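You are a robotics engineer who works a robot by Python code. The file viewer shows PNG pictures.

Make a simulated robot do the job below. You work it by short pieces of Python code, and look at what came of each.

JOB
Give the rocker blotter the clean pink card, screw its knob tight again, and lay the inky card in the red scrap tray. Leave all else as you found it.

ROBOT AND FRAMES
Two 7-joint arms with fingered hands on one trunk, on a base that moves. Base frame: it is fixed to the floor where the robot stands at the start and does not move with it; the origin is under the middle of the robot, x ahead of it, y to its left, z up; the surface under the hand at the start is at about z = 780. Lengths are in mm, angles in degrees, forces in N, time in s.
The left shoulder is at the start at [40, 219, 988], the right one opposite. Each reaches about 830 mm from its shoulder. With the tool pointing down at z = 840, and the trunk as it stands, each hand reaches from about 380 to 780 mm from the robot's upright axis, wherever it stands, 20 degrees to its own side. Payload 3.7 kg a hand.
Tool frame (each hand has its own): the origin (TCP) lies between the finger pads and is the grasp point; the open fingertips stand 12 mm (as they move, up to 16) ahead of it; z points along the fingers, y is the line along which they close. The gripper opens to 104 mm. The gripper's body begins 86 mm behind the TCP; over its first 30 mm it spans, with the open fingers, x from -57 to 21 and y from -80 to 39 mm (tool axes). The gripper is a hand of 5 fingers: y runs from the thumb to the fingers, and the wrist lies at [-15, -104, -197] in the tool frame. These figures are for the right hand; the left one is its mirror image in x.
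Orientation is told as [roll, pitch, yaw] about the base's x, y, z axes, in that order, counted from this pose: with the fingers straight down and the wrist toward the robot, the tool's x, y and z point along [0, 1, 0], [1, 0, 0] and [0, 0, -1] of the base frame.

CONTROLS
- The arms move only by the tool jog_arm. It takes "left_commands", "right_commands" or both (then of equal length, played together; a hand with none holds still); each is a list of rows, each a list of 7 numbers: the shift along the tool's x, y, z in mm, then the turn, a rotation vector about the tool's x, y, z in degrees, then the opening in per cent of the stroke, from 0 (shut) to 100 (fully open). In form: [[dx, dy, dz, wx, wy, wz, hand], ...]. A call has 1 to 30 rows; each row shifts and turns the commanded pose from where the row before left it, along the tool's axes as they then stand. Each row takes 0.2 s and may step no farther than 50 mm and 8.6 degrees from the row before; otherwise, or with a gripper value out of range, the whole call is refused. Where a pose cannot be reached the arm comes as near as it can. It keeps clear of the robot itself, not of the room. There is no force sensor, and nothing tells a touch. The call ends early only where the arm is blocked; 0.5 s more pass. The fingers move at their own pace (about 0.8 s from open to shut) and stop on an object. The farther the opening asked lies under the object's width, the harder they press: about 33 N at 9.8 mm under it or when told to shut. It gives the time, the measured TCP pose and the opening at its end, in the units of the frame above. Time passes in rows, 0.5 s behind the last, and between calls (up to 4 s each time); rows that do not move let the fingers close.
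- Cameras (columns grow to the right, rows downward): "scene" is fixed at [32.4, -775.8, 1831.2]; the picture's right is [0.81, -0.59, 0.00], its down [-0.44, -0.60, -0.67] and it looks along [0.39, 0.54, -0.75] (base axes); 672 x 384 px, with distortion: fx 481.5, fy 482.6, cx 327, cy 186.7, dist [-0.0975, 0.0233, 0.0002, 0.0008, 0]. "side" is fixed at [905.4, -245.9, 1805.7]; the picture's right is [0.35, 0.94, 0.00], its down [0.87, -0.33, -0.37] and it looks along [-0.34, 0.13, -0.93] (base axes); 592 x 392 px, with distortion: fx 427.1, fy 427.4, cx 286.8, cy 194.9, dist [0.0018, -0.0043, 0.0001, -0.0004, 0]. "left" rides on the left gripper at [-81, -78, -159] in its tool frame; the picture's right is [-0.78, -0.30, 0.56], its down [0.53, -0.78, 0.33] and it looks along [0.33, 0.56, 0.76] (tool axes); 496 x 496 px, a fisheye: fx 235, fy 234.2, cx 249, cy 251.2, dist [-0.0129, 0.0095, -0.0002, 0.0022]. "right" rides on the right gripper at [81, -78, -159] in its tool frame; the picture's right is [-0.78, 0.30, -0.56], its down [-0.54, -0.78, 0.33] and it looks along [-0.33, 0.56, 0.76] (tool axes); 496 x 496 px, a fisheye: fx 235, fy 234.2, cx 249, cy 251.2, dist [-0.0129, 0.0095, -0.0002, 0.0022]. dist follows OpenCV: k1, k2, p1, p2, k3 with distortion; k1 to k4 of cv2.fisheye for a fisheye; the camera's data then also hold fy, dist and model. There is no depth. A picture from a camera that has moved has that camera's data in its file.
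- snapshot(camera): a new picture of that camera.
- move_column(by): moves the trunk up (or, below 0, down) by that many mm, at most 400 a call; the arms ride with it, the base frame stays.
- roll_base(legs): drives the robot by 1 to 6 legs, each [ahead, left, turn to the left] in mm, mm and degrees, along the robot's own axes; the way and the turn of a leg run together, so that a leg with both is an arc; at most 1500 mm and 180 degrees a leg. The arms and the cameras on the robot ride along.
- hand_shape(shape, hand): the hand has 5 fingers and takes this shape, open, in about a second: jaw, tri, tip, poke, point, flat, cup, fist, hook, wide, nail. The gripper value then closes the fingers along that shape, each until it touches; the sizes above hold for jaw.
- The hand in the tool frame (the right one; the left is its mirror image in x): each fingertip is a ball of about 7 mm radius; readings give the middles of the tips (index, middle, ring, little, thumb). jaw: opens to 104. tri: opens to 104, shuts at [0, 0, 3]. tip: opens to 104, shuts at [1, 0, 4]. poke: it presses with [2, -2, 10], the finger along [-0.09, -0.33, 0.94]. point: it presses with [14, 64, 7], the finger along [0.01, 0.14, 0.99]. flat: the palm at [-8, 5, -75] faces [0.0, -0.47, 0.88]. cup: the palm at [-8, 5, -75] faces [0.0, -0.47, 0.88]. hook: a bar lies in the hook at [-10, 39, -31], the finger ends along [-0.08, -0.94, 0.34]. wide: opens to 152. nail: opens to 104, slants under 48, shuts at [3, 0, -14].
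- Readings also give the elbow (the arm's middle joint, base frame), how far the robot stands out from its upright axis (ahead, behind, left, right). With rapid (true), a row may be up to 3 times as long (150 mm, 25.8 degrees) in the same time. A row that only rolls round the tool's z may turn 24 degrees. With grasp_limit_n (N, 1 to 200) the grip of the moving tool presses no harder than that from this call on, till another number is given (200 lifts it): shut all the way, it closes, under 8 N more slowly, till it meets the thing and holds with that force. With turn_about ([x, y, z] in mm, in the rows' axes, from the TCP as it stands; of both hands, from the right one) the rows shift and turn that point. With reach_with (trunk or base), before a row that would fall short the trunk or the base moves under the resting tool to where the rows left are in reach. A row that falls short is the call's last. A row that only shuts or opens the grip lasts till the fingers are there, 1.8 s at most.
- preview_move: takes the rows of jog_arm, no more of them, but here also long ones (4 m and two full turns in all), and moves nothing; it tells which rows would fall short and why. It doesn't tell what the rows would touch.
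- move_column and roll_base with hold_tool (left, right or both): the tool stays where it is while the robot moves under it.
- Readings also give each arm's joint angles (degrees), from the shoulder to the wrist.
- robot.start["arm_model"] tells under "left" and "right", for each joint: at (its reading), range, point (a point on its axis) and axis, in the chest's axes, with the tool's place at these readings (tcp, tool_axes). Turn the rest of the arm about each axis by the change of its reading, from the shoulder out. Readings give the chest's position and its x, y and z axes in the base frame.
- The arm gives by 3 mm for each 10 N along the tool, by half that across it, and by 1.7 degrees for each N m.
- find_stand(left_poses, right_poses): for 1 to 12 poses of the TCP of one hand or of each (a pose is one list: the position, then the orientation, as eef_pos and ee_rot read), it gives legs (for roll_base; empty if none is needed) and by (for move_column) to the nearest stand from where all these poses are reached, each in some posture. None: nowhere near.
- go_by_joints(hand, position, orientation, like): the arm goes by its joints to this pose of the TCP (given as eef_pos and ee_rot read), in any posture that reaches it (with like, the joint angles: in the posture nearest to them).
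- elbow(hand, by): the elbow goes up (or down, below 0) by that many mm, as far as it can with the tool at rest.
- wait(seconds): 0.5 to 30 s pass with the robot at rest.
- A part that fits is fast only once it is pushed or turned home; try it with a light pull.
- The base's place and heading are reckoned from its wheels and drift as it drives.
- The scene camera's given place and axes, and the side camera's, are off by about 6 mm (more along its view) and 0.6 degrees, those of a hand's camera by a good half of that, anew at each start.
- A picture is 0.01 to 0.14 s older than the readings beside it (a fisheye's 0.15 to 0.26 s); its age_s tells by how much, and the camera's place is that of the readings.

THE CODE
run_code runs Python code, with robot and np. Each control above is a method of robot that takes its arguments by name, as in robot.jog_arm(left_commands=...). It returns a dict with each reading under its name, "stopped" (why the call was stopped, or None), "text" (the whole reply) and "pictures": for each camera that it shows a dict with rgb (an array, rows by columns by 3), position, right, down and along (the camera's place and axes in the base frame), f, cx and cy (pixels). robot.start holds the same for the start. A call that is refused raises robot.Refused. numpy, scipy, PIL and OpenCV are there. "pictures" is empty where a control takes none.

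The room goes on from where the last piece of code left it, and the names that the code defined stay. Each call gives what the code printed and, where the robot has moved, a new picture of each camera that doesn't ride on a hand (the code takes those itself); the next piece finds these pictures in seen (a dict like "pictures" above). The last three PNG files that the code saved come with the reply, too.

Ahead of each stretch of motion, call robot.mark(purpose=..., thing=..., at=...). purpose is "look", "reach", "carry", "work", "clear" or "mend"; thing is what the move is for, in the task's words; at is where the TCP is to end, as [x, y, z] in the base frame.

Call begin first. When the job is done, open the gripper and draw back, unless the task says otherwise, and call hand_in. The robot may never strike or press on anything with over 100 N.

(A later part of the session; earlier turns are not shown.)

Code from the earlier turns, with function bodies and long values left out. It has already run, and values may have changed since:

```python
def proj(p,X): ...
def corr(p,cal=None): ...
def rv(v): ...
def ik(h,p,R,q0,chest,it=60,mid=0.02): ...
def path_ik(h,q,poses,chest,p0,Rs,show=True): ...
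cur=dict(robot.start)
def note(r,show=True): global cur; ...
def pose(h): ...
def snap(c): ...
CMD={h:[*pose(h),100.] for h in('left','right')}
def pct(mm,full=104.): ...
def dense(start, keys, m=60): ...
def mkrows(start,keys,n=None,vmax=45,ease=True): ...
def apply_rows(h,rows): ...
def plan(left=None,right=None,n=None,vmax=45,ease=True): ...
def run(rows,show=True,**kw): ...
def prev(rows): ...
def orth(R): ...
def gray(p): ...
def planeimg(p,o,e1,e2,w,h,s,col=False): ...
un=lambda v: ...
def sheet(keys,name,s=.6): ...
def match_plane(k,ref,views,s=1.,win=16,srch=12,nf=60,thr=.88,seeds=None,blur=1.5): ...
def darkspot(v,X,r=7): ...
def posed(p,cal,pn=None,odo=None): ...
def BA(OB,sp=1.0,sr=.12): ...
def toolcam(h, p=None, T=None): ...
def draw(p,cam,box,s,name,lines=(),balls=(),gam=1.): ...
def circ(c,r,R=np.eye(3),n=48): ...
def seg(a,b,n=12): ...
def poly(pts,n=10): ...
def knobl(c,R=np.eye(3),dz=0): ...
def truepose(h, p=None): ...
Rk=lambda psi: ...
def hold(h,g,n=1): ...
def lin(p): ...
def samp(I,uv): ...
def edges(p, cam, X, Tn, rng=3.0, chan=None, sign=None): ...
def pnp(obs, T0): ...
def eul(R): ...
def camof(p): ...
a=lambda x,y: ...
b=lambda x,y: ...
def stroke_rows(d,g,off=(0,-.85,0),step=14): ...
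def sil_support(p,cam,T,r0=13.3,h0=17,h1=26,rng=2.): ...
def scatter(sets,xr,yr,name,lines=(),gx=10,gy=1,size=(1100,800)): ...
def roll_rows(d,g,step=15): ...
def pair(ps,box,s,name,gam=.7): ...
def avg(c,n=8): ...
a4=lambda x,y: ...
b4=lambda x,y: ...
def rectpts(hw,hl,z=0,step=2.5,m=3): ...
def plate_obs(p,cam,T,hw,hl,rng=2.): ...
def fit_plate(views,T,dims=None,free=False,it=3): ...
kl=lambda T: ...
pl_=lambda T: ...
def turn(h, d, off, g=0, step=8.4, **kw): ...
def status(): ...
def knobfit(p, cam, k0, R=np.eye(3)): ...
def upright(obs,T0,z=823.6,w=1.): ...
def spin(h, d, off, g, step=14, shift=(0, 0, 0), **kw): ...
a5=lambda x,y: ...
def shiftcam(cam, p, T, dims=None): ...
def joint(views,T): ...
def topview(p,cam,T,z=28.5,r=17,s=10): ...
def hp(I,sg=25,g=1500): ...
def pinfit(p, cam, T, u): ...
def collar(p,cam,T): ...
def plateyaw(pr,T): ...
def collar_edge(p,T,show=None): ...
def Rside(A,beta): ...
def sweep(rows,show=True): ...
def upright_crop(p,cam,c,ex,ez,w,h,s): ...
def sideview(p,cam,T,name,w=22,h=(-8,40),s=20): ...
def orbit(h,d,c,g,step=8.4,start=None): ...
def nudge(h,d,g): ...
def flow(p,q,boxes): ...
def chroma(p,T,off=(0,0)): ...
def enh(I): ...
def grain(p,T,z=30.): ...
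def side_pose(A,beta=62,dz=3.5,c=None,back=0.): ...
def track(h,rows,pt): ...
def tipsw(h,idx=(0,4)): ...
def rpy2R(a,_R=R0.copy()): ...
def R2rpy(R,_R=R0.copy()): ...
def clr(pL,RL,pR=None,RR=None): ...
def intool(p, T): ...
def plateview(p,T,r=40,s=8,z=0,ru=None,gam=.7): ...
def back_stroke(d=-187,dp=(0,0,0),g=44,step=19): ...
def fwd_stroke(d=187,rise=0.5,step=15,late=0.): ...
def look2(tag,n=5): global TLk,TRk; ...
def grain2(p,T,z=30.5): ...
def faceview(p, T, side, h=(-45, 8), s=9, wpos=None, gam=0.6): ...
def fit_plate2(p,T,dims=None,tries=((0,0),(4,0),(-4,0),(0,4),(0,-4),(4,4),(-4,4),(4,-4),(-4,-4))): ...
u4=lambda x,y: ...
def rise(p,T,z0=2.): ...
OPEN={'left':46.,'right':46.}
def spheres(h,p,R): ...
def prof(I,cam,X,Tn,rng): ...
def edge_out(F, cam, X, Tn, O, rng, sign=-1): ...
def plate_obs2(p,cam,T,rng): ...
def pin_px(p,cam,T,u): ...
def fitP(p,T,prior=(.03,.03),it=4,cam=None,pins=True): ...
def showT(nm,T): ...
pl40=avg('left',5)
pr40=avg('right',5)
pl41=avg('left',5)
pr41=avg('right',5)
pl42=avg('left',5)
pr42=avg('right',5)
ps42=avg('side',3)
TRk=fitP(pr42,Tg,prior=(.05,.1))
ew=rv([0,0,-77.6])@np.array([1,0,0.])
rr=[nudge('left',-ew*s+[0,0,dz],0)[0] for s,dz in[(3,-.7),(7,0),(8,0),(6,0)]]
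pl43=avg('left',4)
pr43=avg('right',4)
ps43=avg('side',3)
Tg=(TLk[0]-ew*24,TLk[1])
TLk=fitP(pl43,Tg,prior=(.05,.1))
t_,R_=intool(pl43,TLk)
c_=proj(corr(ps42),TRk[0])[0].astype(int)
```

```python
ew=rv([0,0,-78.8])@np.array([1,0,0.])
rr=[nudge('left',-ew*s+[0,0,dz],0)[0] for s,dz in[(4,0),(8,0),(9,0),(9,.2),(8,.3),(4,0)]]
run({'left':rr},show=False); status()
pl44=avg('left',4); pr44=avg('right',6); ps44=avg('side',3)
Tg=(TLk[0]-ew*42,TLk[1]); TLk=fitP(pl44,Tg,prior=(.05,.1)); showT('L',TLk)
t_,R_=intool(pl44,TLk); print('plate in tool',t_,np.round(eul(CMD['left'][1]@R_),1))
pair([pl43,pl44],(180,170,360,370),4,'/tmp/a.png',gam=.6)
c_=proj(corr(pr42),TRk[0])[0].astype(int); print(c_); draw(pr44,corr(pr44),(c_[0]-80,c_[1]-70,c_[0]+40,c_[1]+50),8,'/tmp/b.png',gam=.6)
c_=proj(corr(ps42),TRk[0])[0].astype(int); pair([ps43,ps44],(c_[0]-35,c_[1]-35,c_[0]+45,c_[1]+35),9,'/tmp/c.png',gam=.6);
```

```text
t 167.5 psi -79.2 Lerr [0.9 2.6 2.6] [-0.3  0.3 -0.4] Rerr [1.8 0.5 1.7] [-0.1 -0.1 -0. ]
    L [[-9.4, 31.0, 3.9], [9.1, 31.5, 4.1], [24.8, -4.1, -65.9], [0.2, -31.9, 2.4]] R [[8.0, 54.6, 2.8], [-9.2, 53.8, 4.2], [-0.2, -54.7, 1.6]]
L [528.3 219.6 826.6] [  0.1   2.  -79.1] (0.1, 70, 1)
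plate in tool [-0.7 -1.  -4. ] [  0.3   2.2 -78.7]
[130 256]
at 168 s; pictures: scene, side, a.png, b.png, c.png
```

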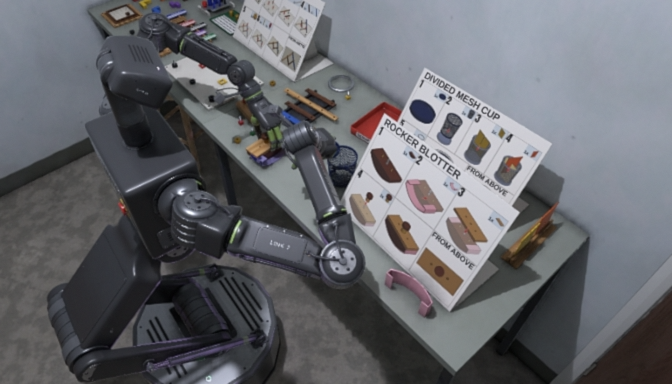

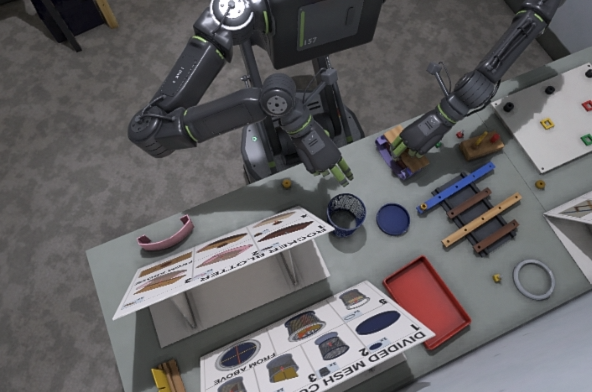

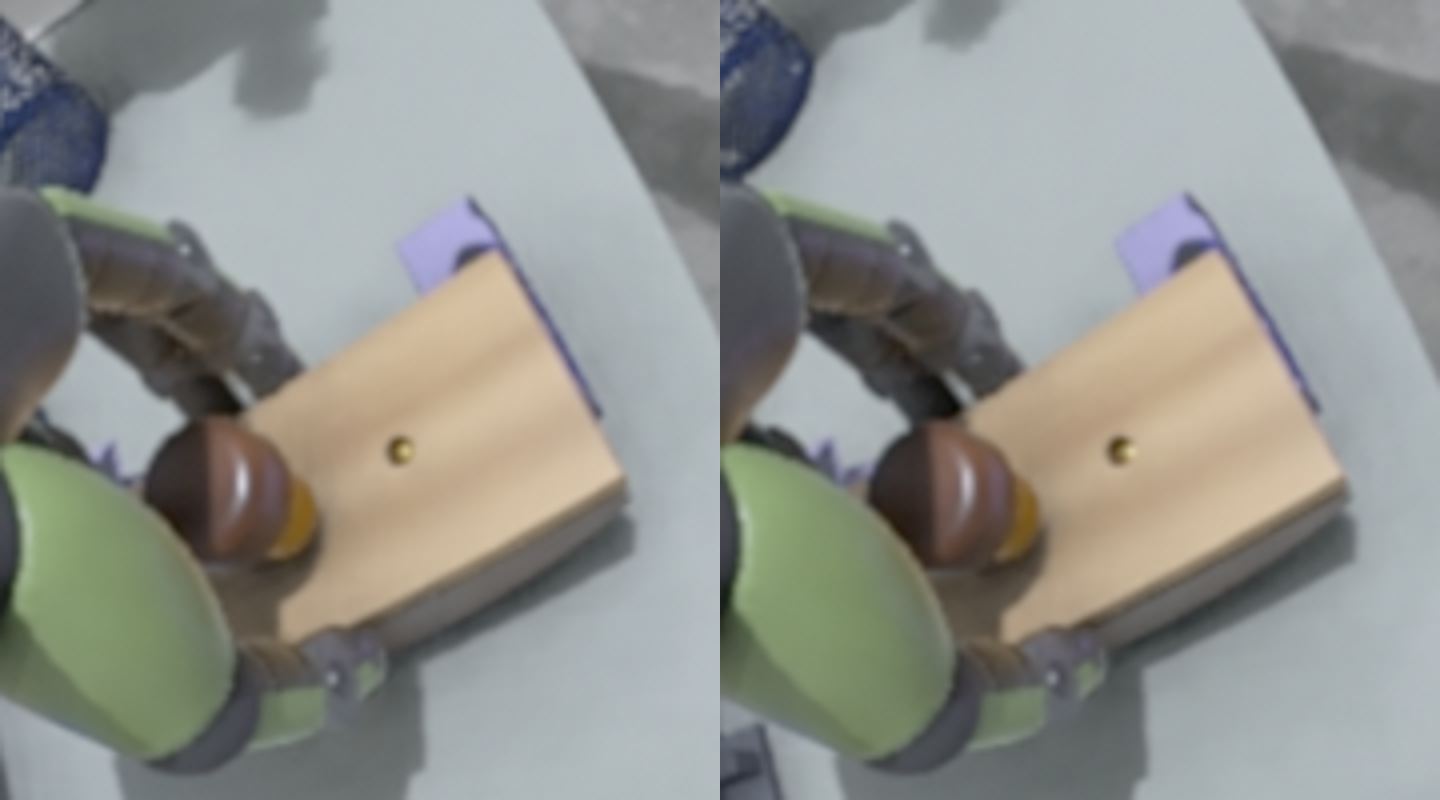

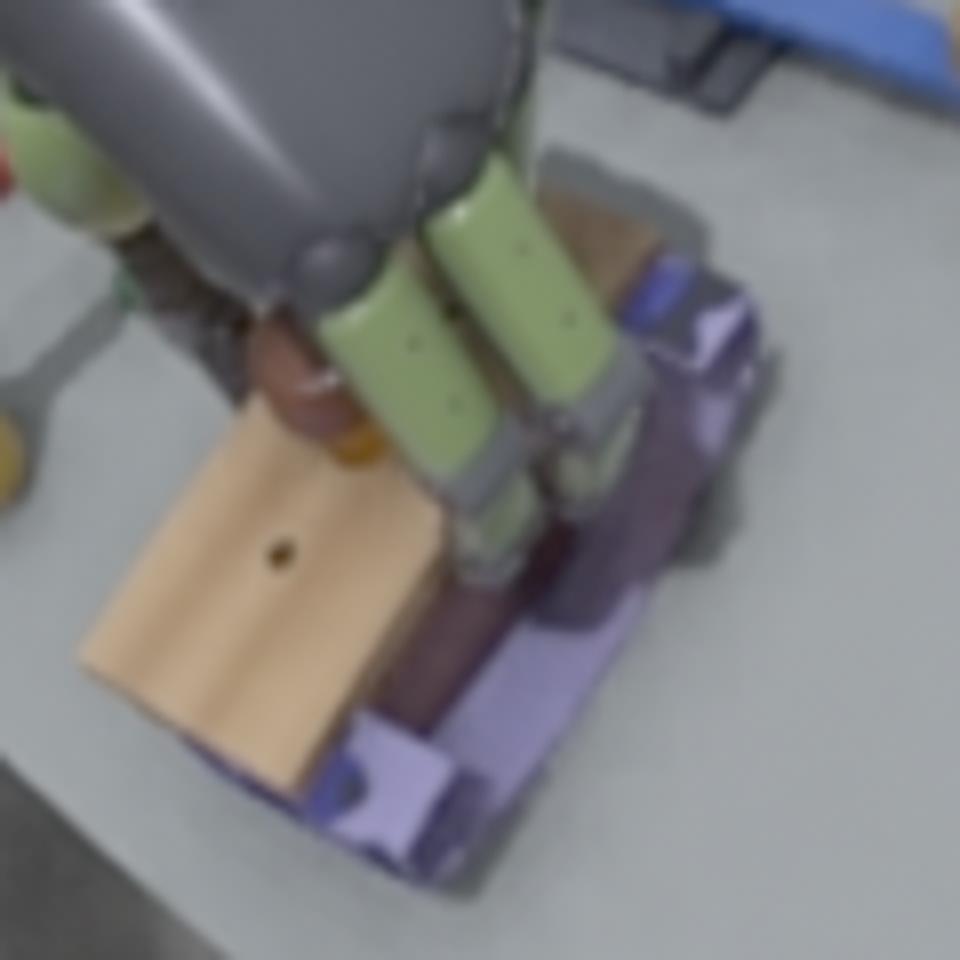

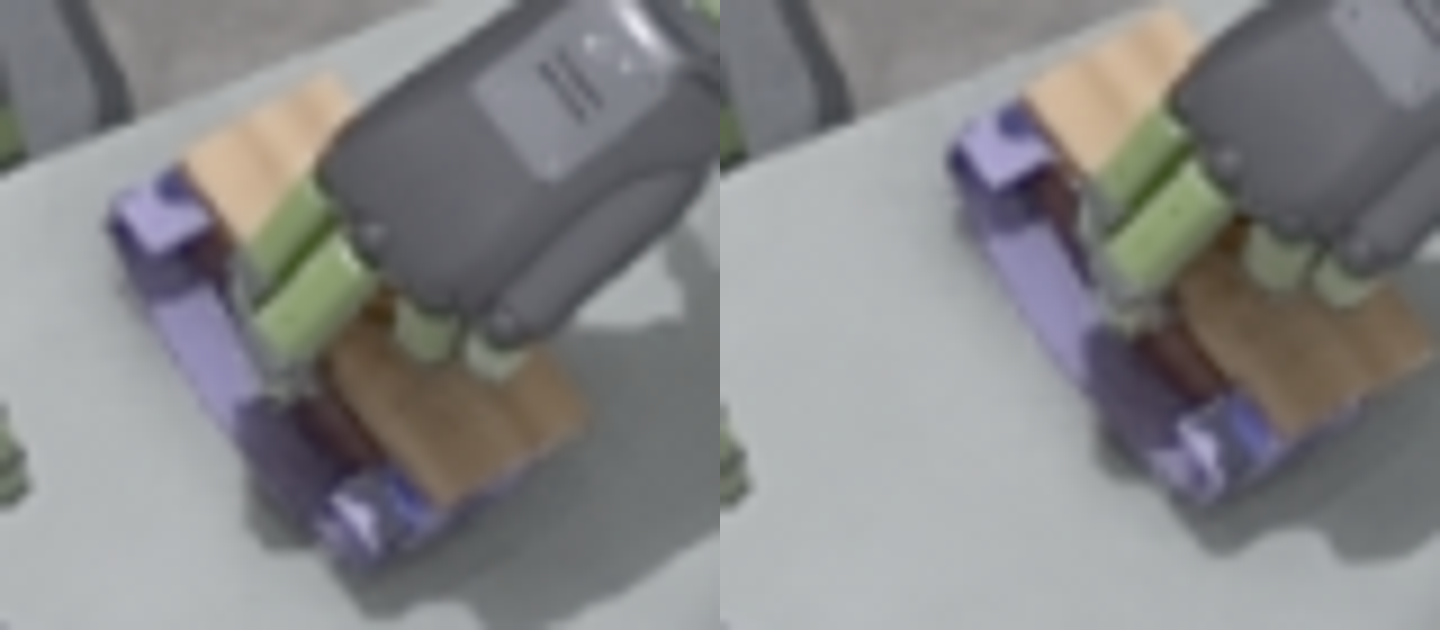

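```python
robot.mark(purpose='reach',thing='inky card',at=[535.,178.,812.])
r=robot.hand_shape(shape='wide',hand='right'); note(r); CMD['right'][2]=100.; print(cur['right_fingertips'])
CD=dict(L=64.5,t=1.9,tab=44.,e=15.2,D=34.,W=26.)
def card_prof(cd=None,n=14):
    cd=cd or CD; L,t,tab,e,D=cd['L'],cd['t'],cd['tab'],cd['e'],cd['D']; s=D-e; R=(L*L+s*s)/(2*s)
    u=np.linspace(-L,L,2*n+1); outer=np.r_[[[-tab,0],[-L,0]],np.c_[u,-D+R-np.sqrt(R*R-u*u)],[[L,0],[tab,0]]]
    u=np.linspace(-L+t,L-t,2*n+1); inner=np.r_[[[-tab,-t],[-L+t,-t]],np.c_[u,-D+R-np.sqrt((R-t)**2-u*u)],[[L-t,-t],[tab,-t]]]
    return outer,inner
def dens(P,step=2.):
    P=np.array(P,float); return np.vstack([np.linspace(a_,b_,max(2,int(np.linalg.norm(b_-a_)/step)+1))[:-1] for a_,b_ in zip(P,P[1:])]+[P[-1:]])
def card_lines(T,cd=None,sides=(1,-1),col=(0,255,255,150)):
    cd=cd or CD; o,i=card_prof(cd); W=cd['W']; out=[]
    for s in sides:
        loop=np.r_[o,i[::-1],o[:1]]; out.append((dens(np.c_[np.full(len(loop),s*W),loop])@T[1].T+T[0],col))
    for u,h in[(-cd['tab'],0),(-cd['L'],0),(-cd['L'],-cd['e']),(cd['tab'],0),(cd['L'],0),(cd['L'],-cd['e'])]:
        out.append((dens([[-W,u,h],[W,u,h]])@T[1].T+T[0],col))
    return out
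pl44=avg('left',4); pr44=avg('right',6); ps44=avg('side',3)
TLk=fitP(pl44,TLk,prior=(.05,.1)); TRk=fitP(pr44,TLk,prior=(.1,.2)); showT('L',TLk); showT('R',TRk)
TCi=(TLk[0]+TLk[1]@[25,0,-9.5],rv([0,0,-79]))
draw(pl44,corr(pl44),(190,190,360,340),6,'/tmp/a.png',lines=card_lines(TCi)+pl_(TLk),gam=.6)
draw(pr44,corr(pr44),(50,195,160,305),9,'/tmp/b.png',lines=card_lines(TCi)+pl_(TRk),gam=.6);
```

```text
t 168.4 stopped: None
  left [530.4, 219.5, 823.8] [-0.2, -0.2, -79.2] open 45.4 q [ 108.   52. -116.  118.  111.  -40.  -26.]
  right [541.9, 0.5, 931.8] [19.9, -0.1, 10.0] open 150.2 q [  73.   53.  -54.  132. -110.   81. -110.]
[[6.5, 81.4, -14.2], [-12.0, 80.5, -10.9], [-30.0, 77.4, -12.7], [-45.6, 68.8, -27.4], [-1.1, -82.2, -14.4]]
L [528.3 219.4 826.5] [ -0.    2.2 -79.2] (0.1, 81, 1)
R [529.9 222.4 822. ] [  2.1   1.  -80.7] (0.1, 81, 1)
at 168 s; pictures: scene, side, a.png, b.png
```

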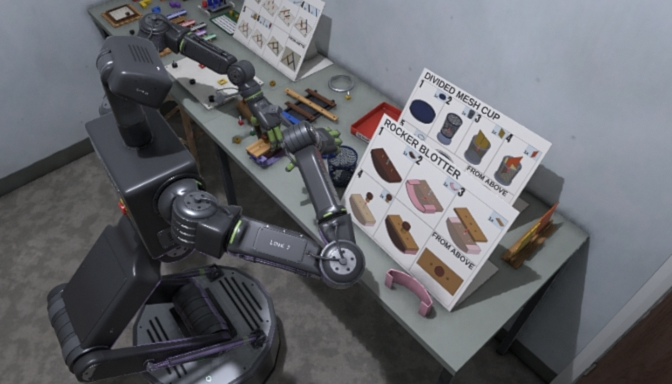

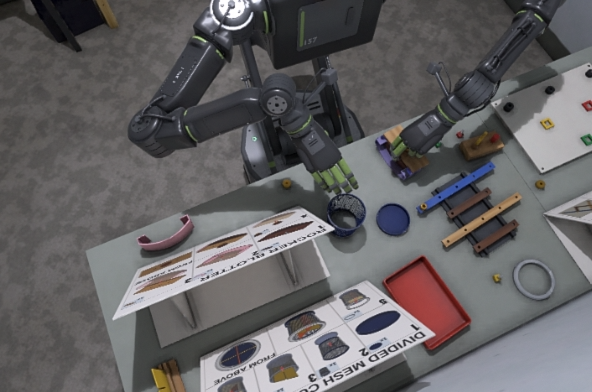

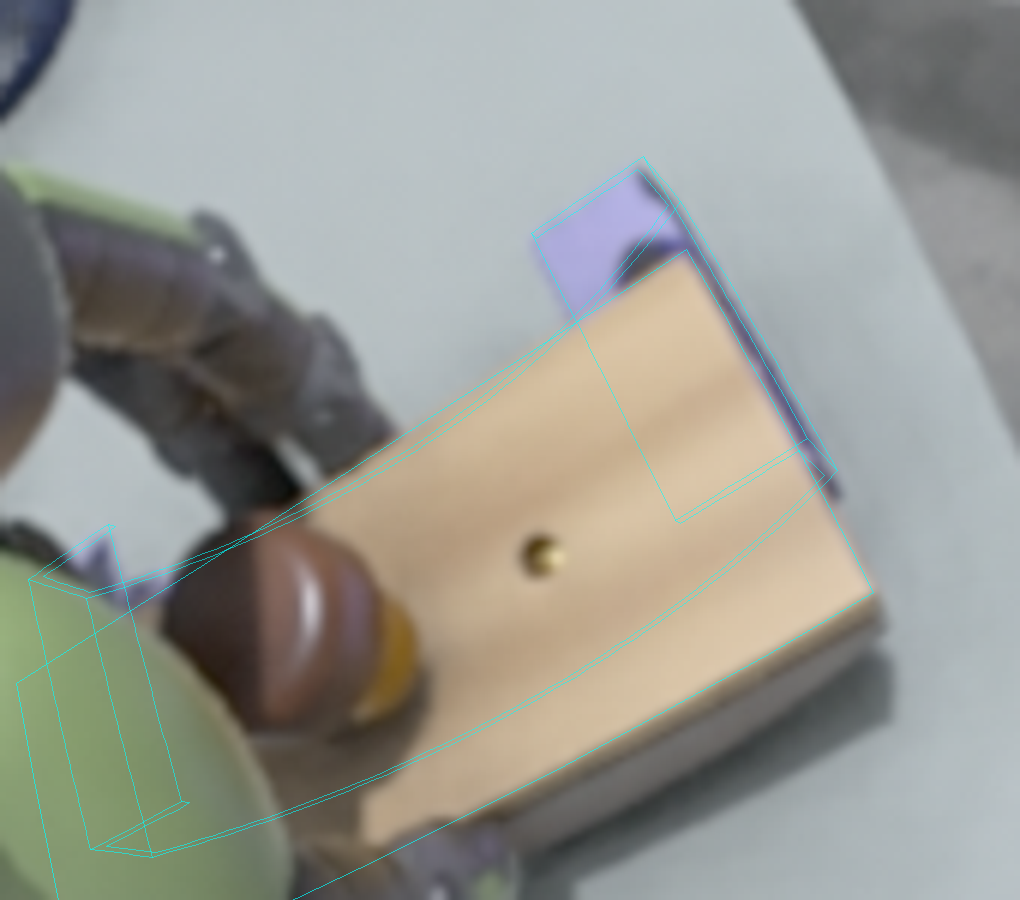

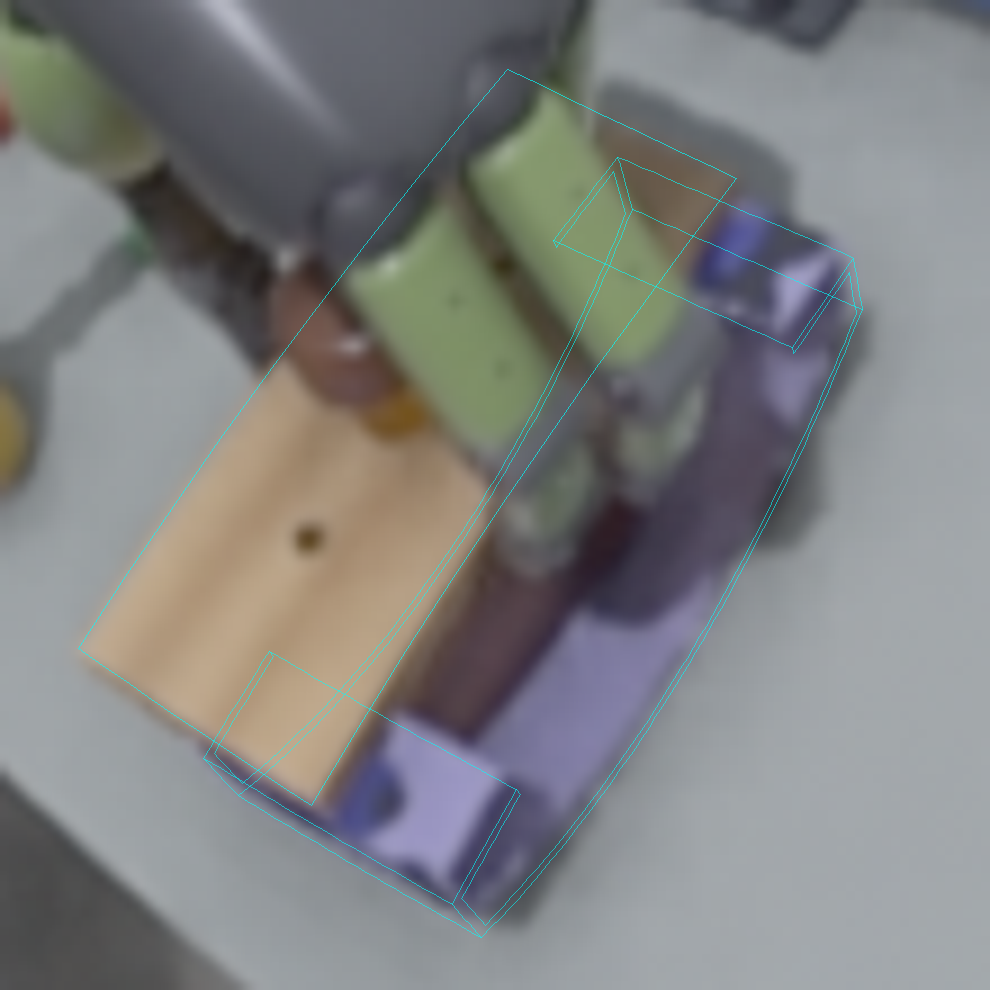

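```python
TCi=(TLk[0]+TLk[1]@[23.5,0,-9.5]+[1.0,0,0],rv([0,0,-79])); print(TCi[0])
RRg=rpy2R([37,0,11]); pRg=TCi[0]+TCi[1]@[11.5,0,-9.]+[-.8,0,-1.0]
print(pRg)
robot.mark(purpose='reach',thing='inky card',at=pRg.tolist())
rows=plan(right=[(pRg-RRg[:,2]*95+[0,0,8],rpy2R([31,0,11]),100),(pRg-RRg[:,2]*22,RRg,100)],n=6)
OPEN.update(left=52,right=150); sweep(rows)
run(rows); status()
pr45=avg('right',5); pl45=avg('left',4)
TRk=fitP(pr45,TLk,prior=(.1,.2)); showT('R',TRk)
tips=tipsw('right',(0,1,2,3,4)); B=[(t,6.5) for t in tips]
draw(pr45,corr(pr45),(90,150,350,390),4,'/tmp/b.png',lines=card_lines(TCi)+pl_(TRk),balls=B,gam=.6)
draw(pl45,corr(pl45),(150,130,400,350),4,'/tmp/a.png',lines=card_lines(TCi),balls=B,gam=.6);
```

```text
[533.6 196.7 816.1]
[535.  185.4 806.1]
closest hands (25.4, 6, 'litmcp', 'idxmcp')
{('right', 'cam'): (988, 6, [462.0, 122.0, 1010.0]), ('right', 'wrist'): (924, 6, [460.0, 24.0, 972.0]), ('right', 'palm'): (857, 6, [542.0, 97.0, 899.0]), ('right', 'litmcp'): (839, 6, [582.0, 100.0, 851.0])}
t 170.9 stopped: None
  left [530.7, 219.9, 823.3] [-0.3, -0.2, -79.2] open 45.4 q [ 108.   52. -116.  118.  111.  -40.  -26.]
  right [539.0, 171.6, 824.1] [36.7, -0.1, 10.8] open 151.5 q [  56.   30.  -68.  124. -142.   67.  -92.]
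  err right [ 1.5 -0.8  0.4] [-0.3 -0.2 -0.2]
 t 170.9 psi -79.2 Lerr [1.3 2.8 2.1] [-0.3  0.3 -0.4] Rerr [ 1.5 -0.8  0.4] [-0.3 -0.2 -0.2]
    L [[-9.4, 31.0, 3.9], [9.1, 31.5, 4.1], [24.8, -4.1, -65.9], [0.2, -31.9, 2.4]] R [[6.5, 81.4, -14.2], [-11.0, 83.2, -13.4], [0.0, -83.7, -15.0]]
R [531.2 219.2 823.1] [  1.1   1.1 -80. ] (0.11, 70, 1)
at 171 s; pictures: scene, side, b.png, a.png
```

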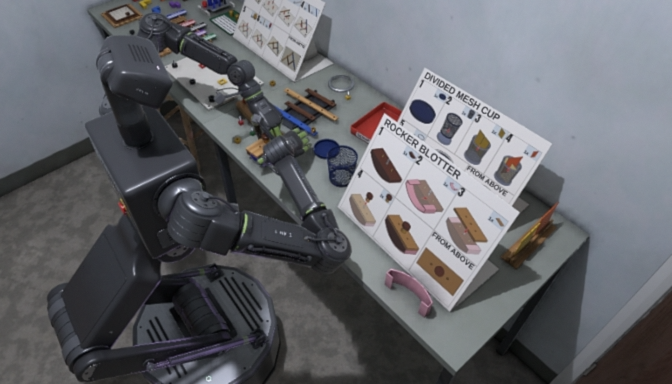

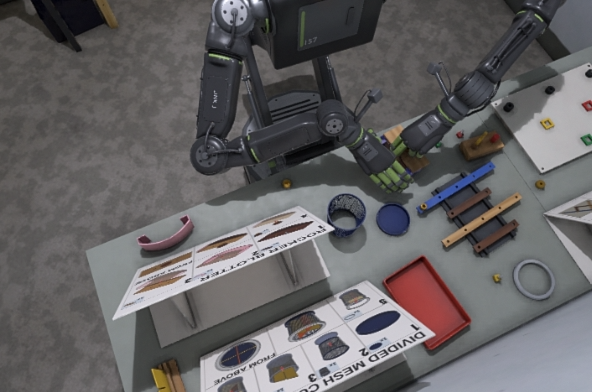

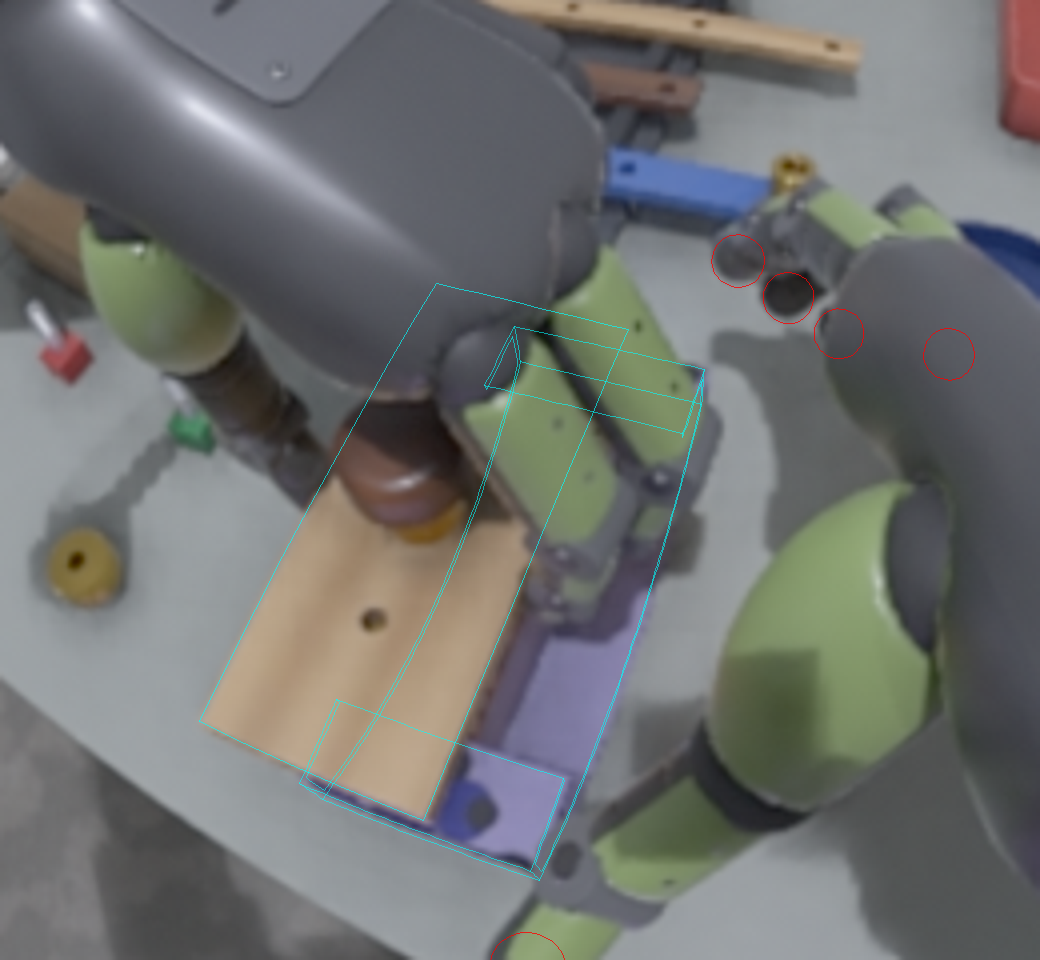

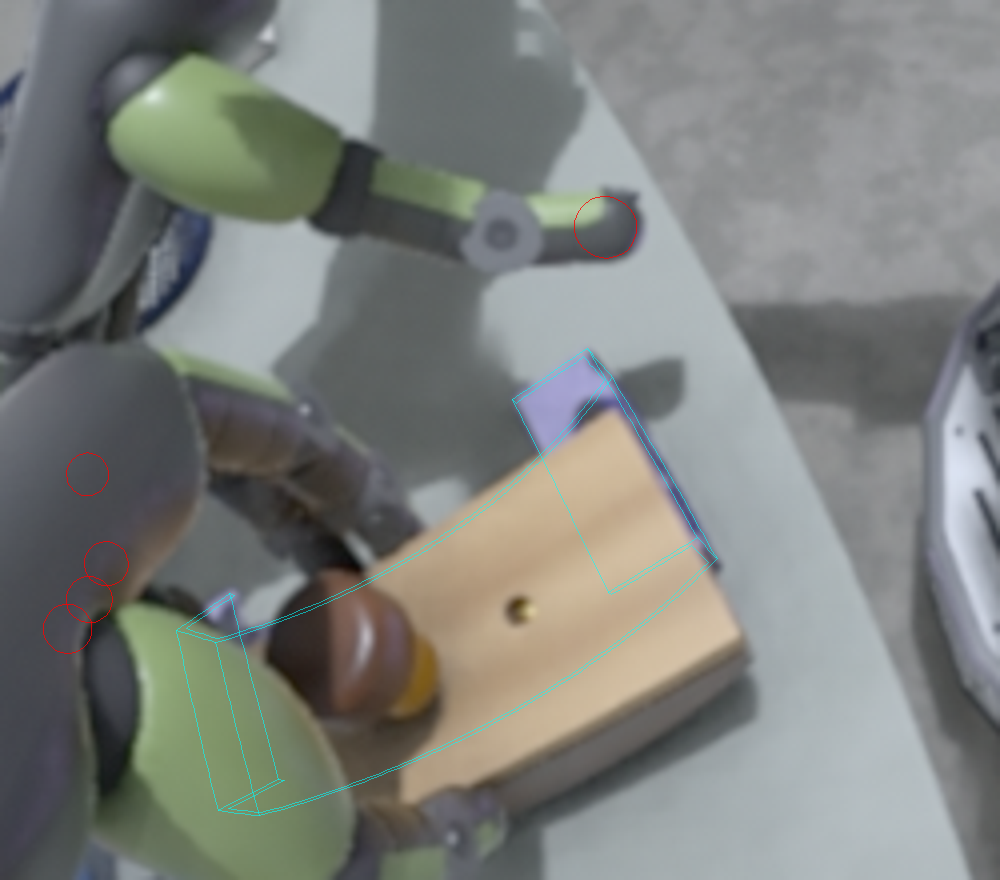

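```python
pRg=pRg+[-.5,0,.8]
rows=plan(right=[(pRg,RRg,94)],n=3); run(rows,show=False,grasp_limit_n=6); status(); print(cur['right_fingertips'])
print([(TCi[1].T@(t-TCi[0])).round(1).tolist() for t in tipsw('right',range(5))])
run({'right':hold('right',0,1)},show=False,grasp_limit_n=6); status(); print(cur['right_fingertips'],cur['right_opening'])
print([(TCi[1].T@(t-TCi[0])).round(1).tolist() for t in tipsw('right',range(5))])
pr46=avg('right',3); pl46=avg('left',3); ps46=avg('side',2)
tips=tipsw('right',(0,1,2,3,4)); B=[(t,6.5) for t in tips]
draw(pr46,corr(pr46),(90,170,350,420),4,'/tmp/b.png',lines=card_lines(TCi),balls=B,gam=.6)
draw(pl46,corr(pl46),(150,130,400,350),4,'/tmp/a.png',lines=card_lines(TCi),balls=B,gam=.6)
draw(ps46,corr(ps46),(350,100,460,210),9,'/tmp/c.png',gam=.6);
```

```text
t 172.0 psi -79.2 Lerr [1.3 2.9 2.1] [-0.2  0.2 -0.4] Rerr [0.9 0.5 0.6] [-0.3 -0.1 -0.2]
    L [[-9.4, 31.0, 3.9], [9.1, 31.5, 4.1], [24.8, -4.1, -65.9], [0.2, -31.9, 2.4]] R [[6.2, 78.4, -9.7], [-10.6, 79.9, -10.2], [0.3, -79.1, -11.2]]
[[6.2, 78.4, -9.7], [-10.6, 79.9, -10.2], [-28.1, 78.4, -13.4], [-45.1, 75.2, -34.1], [0.3, -79.1, -11.2]]
[[12.0, 78.1, 2.9], [25.8, 79.6, -6.8], [41.7, 78.0, -14.7], [67.7, 74.7, -8.2], [17.1, -79.4, 0.5]]
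 t 173.2 psi -79.2 Lerr [1.  2.9 2.2] [-0.2  0.2 -0.4] Rerr [0.4 0.2 1.1] [-0.3 -0.1 -0.2]
    L [[-9.4, 31.0, 3.9], [9.1, 31.5, 4.1], [24.8, -4.1, -65.9], [0.2, -31.9, 2.4]] R [[6.6, 69.4, -2.9], [-11.2, 70.4, -3.4], [1.0, -71.1, -5.6]]
[[6.6, 69.4, -2.9], [-11.2, 70.4, -3.4], [-26.7, 63.6, -1.7], [-42.9, 61.6, -21.9], [1.0, -71.1, -5.6]] 126.3
[[7.8, 68.6, -1.9], [22.4, 69.5, -12.1], [33.8, 62.7, -22.7], [58.8, 60.6, -16.2], [13.4, -71.9, -3.0]]
at 173 s; pictures: scene, side, b.png, a.png, c.png
```

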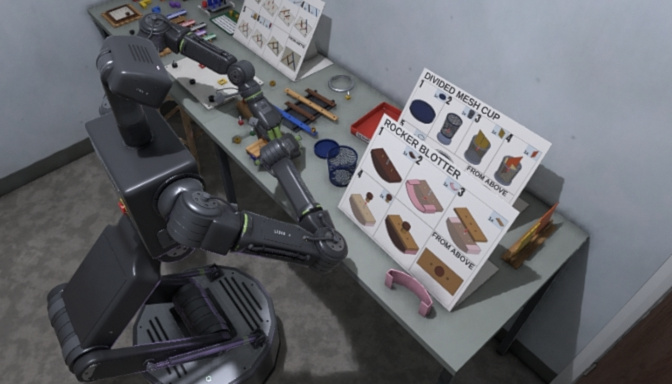

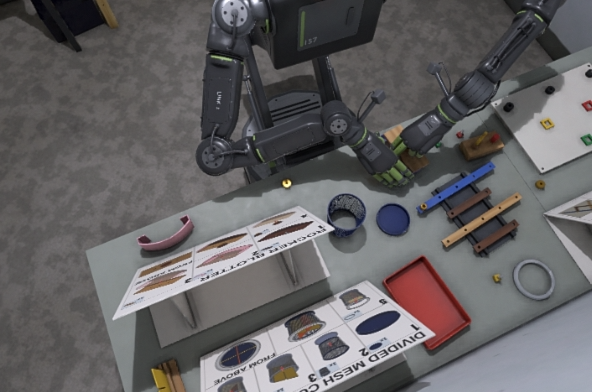

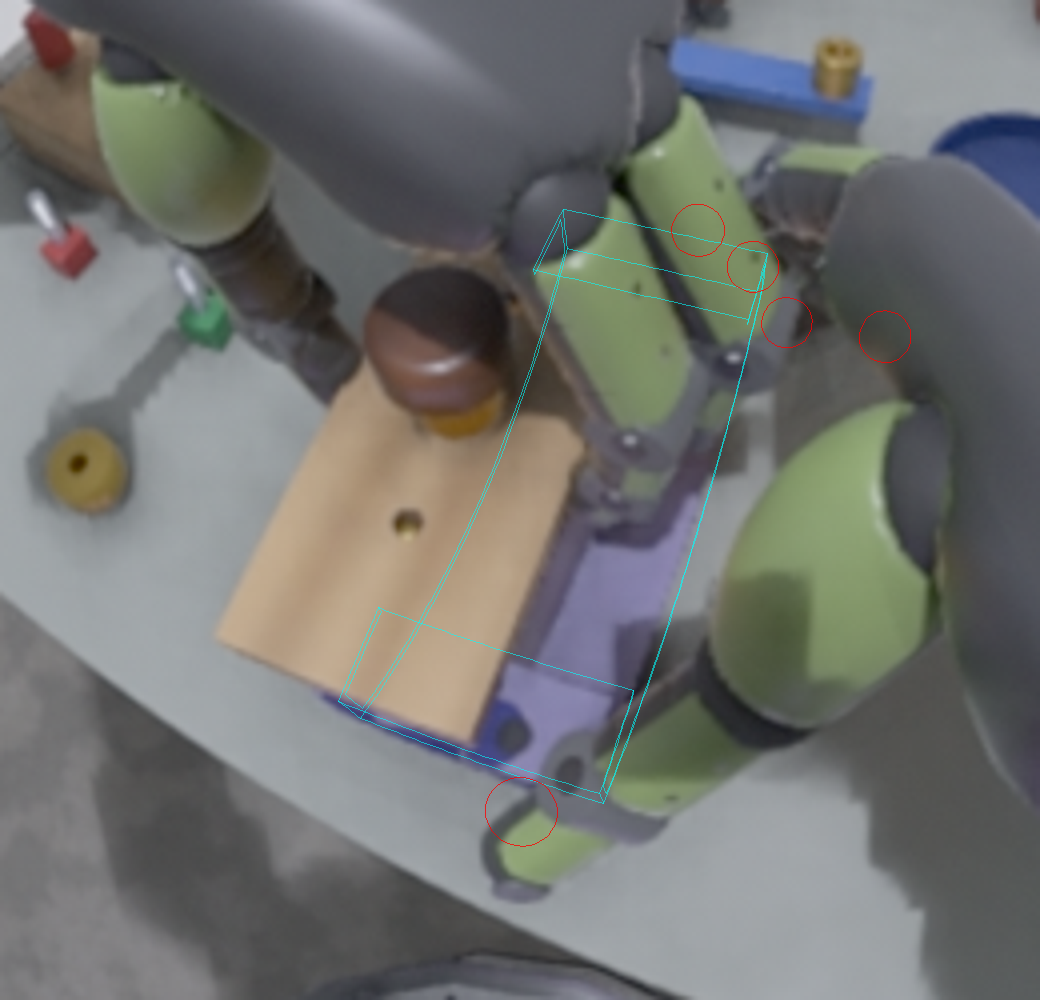

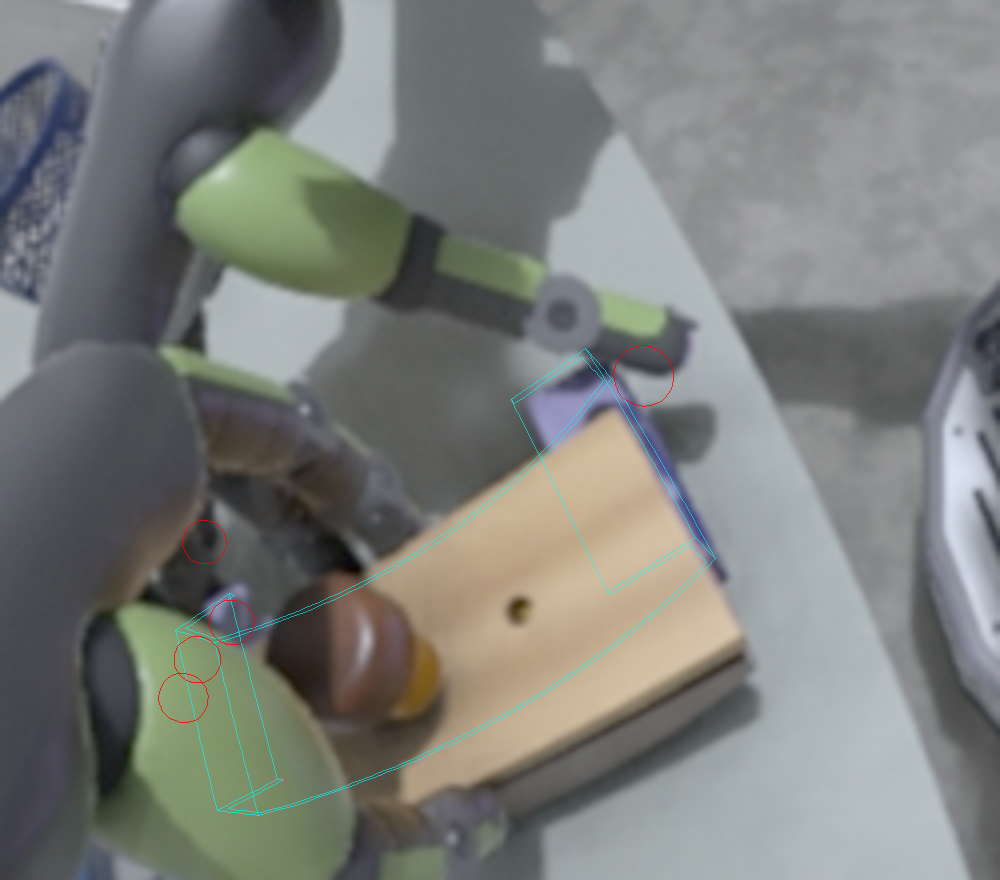

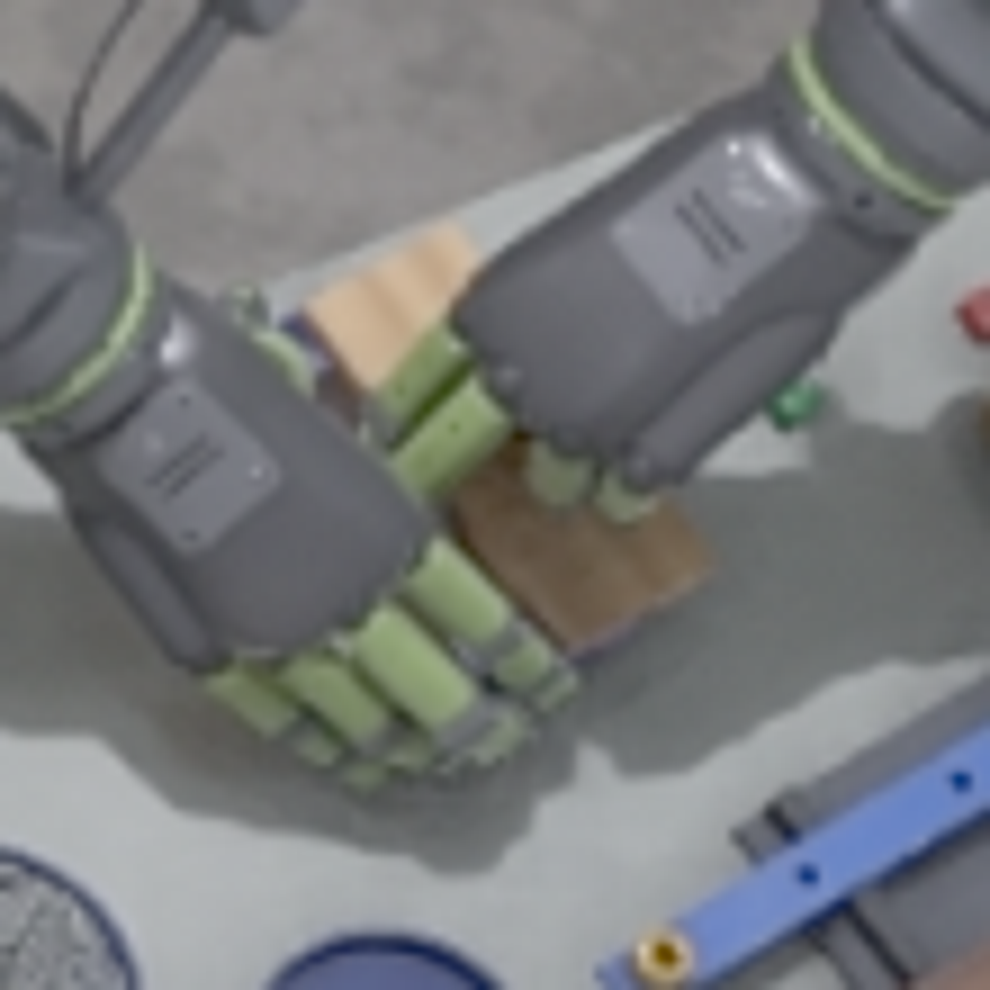

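```python
pr46=avg('right',3); pl46=avg('left',3); ps46=avg('side',2); status(); print(cur['right_fingertips'],cur['right_opening'])
tips=tipsw('right',(0,1,2,3,4)); B=[(t,6.5) for t in tips]
draw(pr46,corr(pr46),(90,170,350,420),4,'/tmp/b.png',lines=card_lines(TCi),balls=B,gam=.6)
draw(pl46,corr(pl46),(150,130,400,350),4,'/tmp/a.png',lines=card_lines(TCi),balls=B,gam=.6)
draw(ps46,corr(ps46),(350,100,460,210),9,'/tmp/c.png',gam=.6);
```

```text
t 173.2 psi -79.2 Lerr [1.  2.9 2.2] [-0.2  0.2 -0.4] Rerr [0.4 0.2 1.1] [-0.3 -0.1 -0.2]
    L [[-9.4, 31.0, 3.9], [9.1, 31.5, 4.1], [24.8, -4.1, -65.9], [0.2, -31.9, 2.4]] R [[6.6, 69.4, -2.9], [-11.2, 70.4, -3.4], [1.0, -71.1, -5.6]]
[[6.6, 69.4, -2.9], [-11.2, 70.4, -3.4], [-26.7, 63.6, -1.7], [-42.9, 61.6, -21.9], [1.0, -71.1, -5.6]] 126.3
at 173 s; pictures: b.png, a.png, c.png
```

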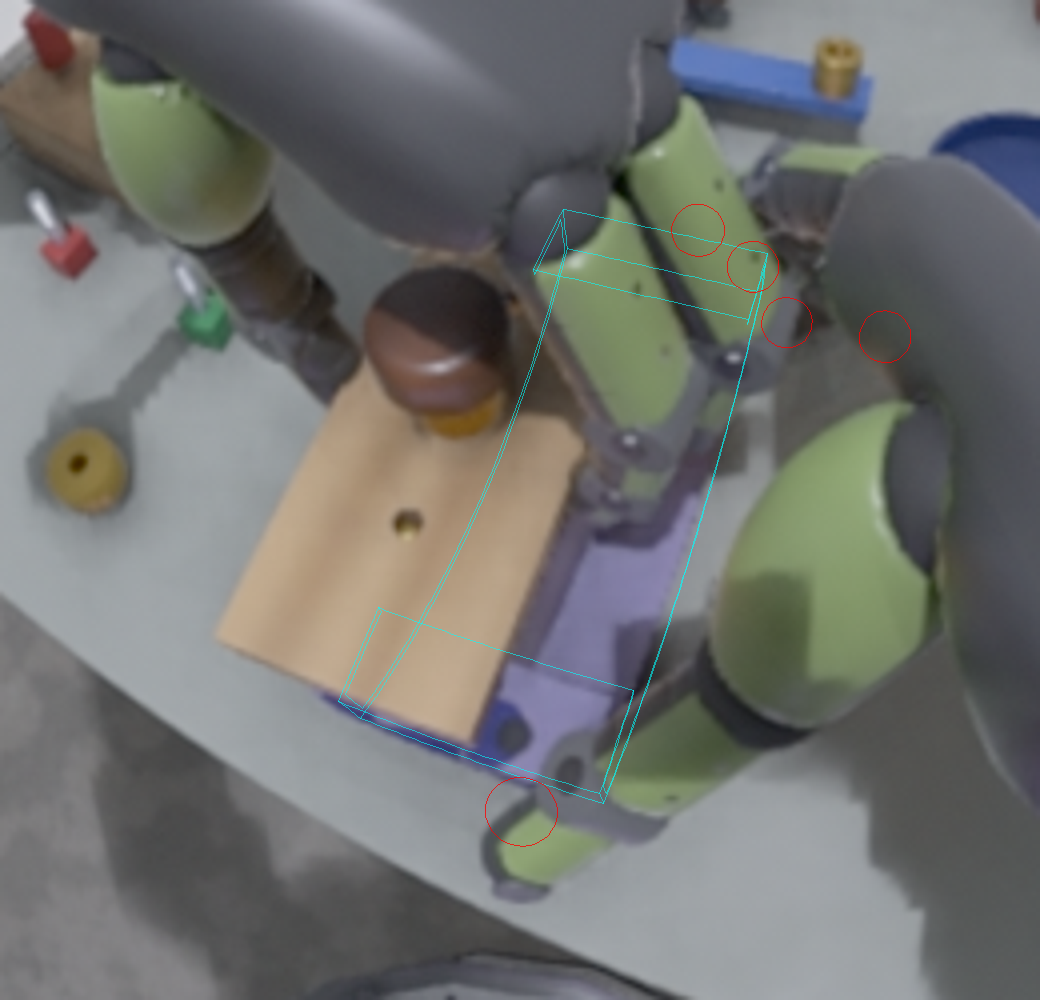

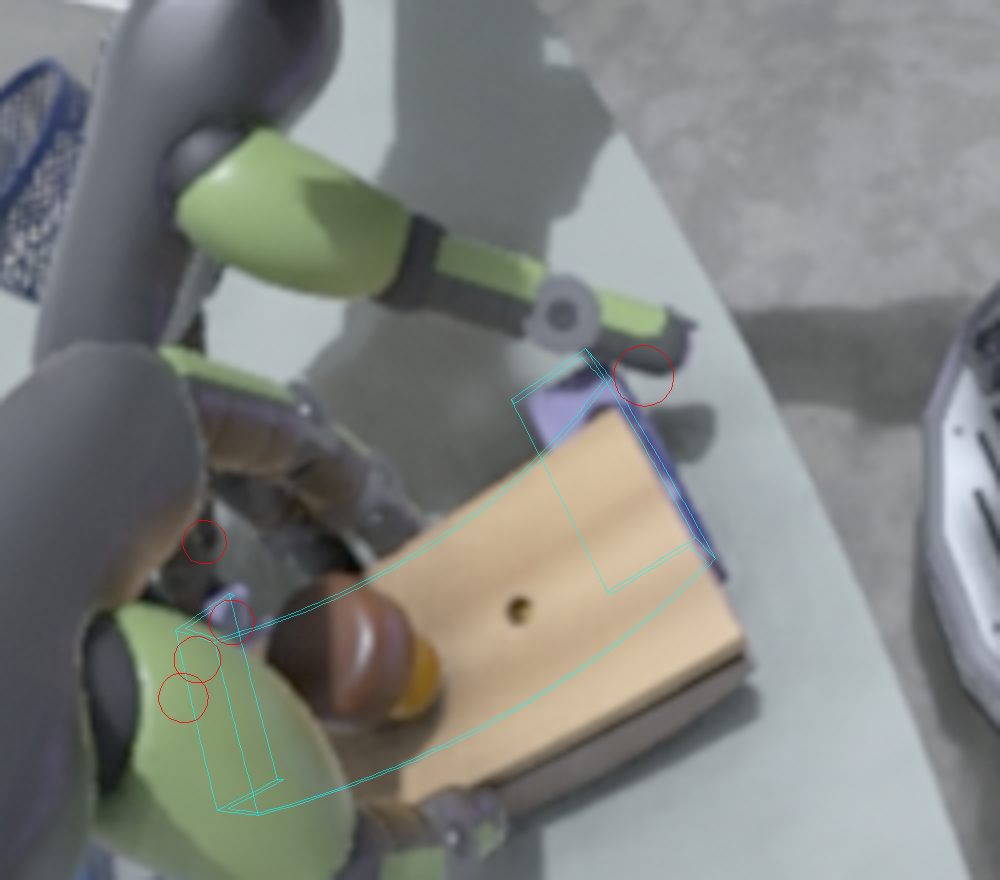

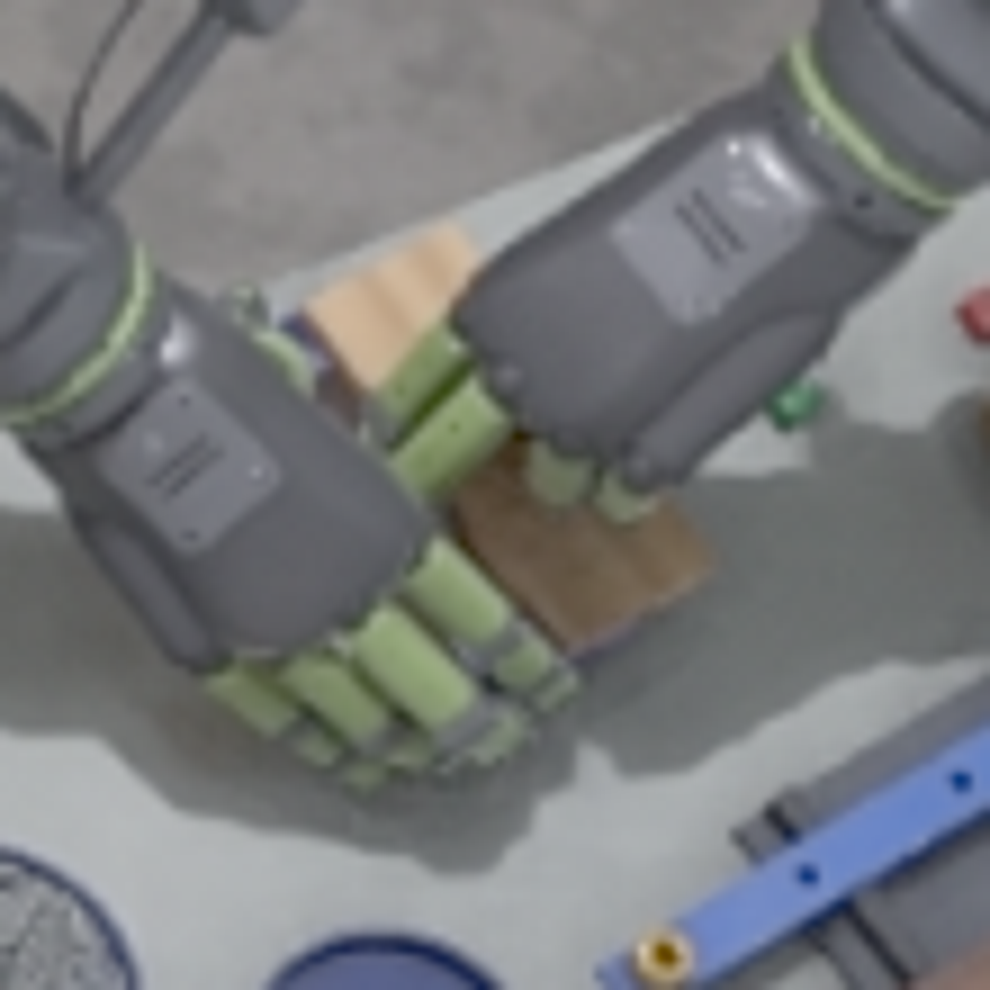

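```python
r=robot.wait(seconds=0.5); note(r,False)
pr46=avg('right',2); pl46=avg('left',2); status(); print(cur['right_fingertips'],cur['right_opening'],pr46['age_s'] if 'age_s' in pr46 else '')
tips=tipsw('right',(0,1,2,3,4)); B=[(t,6.5) for t in tips]
draw(pr46,corr(pr46),(90,170,350,420),4,'/tmp/b.png',lines=card_lines(TCi),balls=B,gam=.6)
draw(pl46,corr(pl46),(150,130,400,350),4,'/tmp/a.png',lines=card_lines(TCi),balls=B,gam=.6);
```

```text
t 173.7 psi -79.2 Lerr [1.2 2.9 2.2] [-0.2  0.2 -0.4] Rerr [ 0.7 -0.5  2.4] [-0.3 -0.2 -0.2]
    L [[-9.4, 31.0, 3.9], [9.1, 31.5, 4.1], [24.8, -4.1, -65.9], [0.2, -31.9, 2.4]] R [[6.8, 68.5, -3.0], [-11.4, 68.5, -1.7], [0.4, -71.1, -6.7]]
[[6.8, 68.5, -3.0], [-11.4, 68.5, -1.7], [-26.9, 62.4, -0.4], [-43.3, 59.3, -20.8], [0.4, -71.1, -6.7]] 125.1 0.237
at 174 s; pictures: scene, side, b.png, a.png
```

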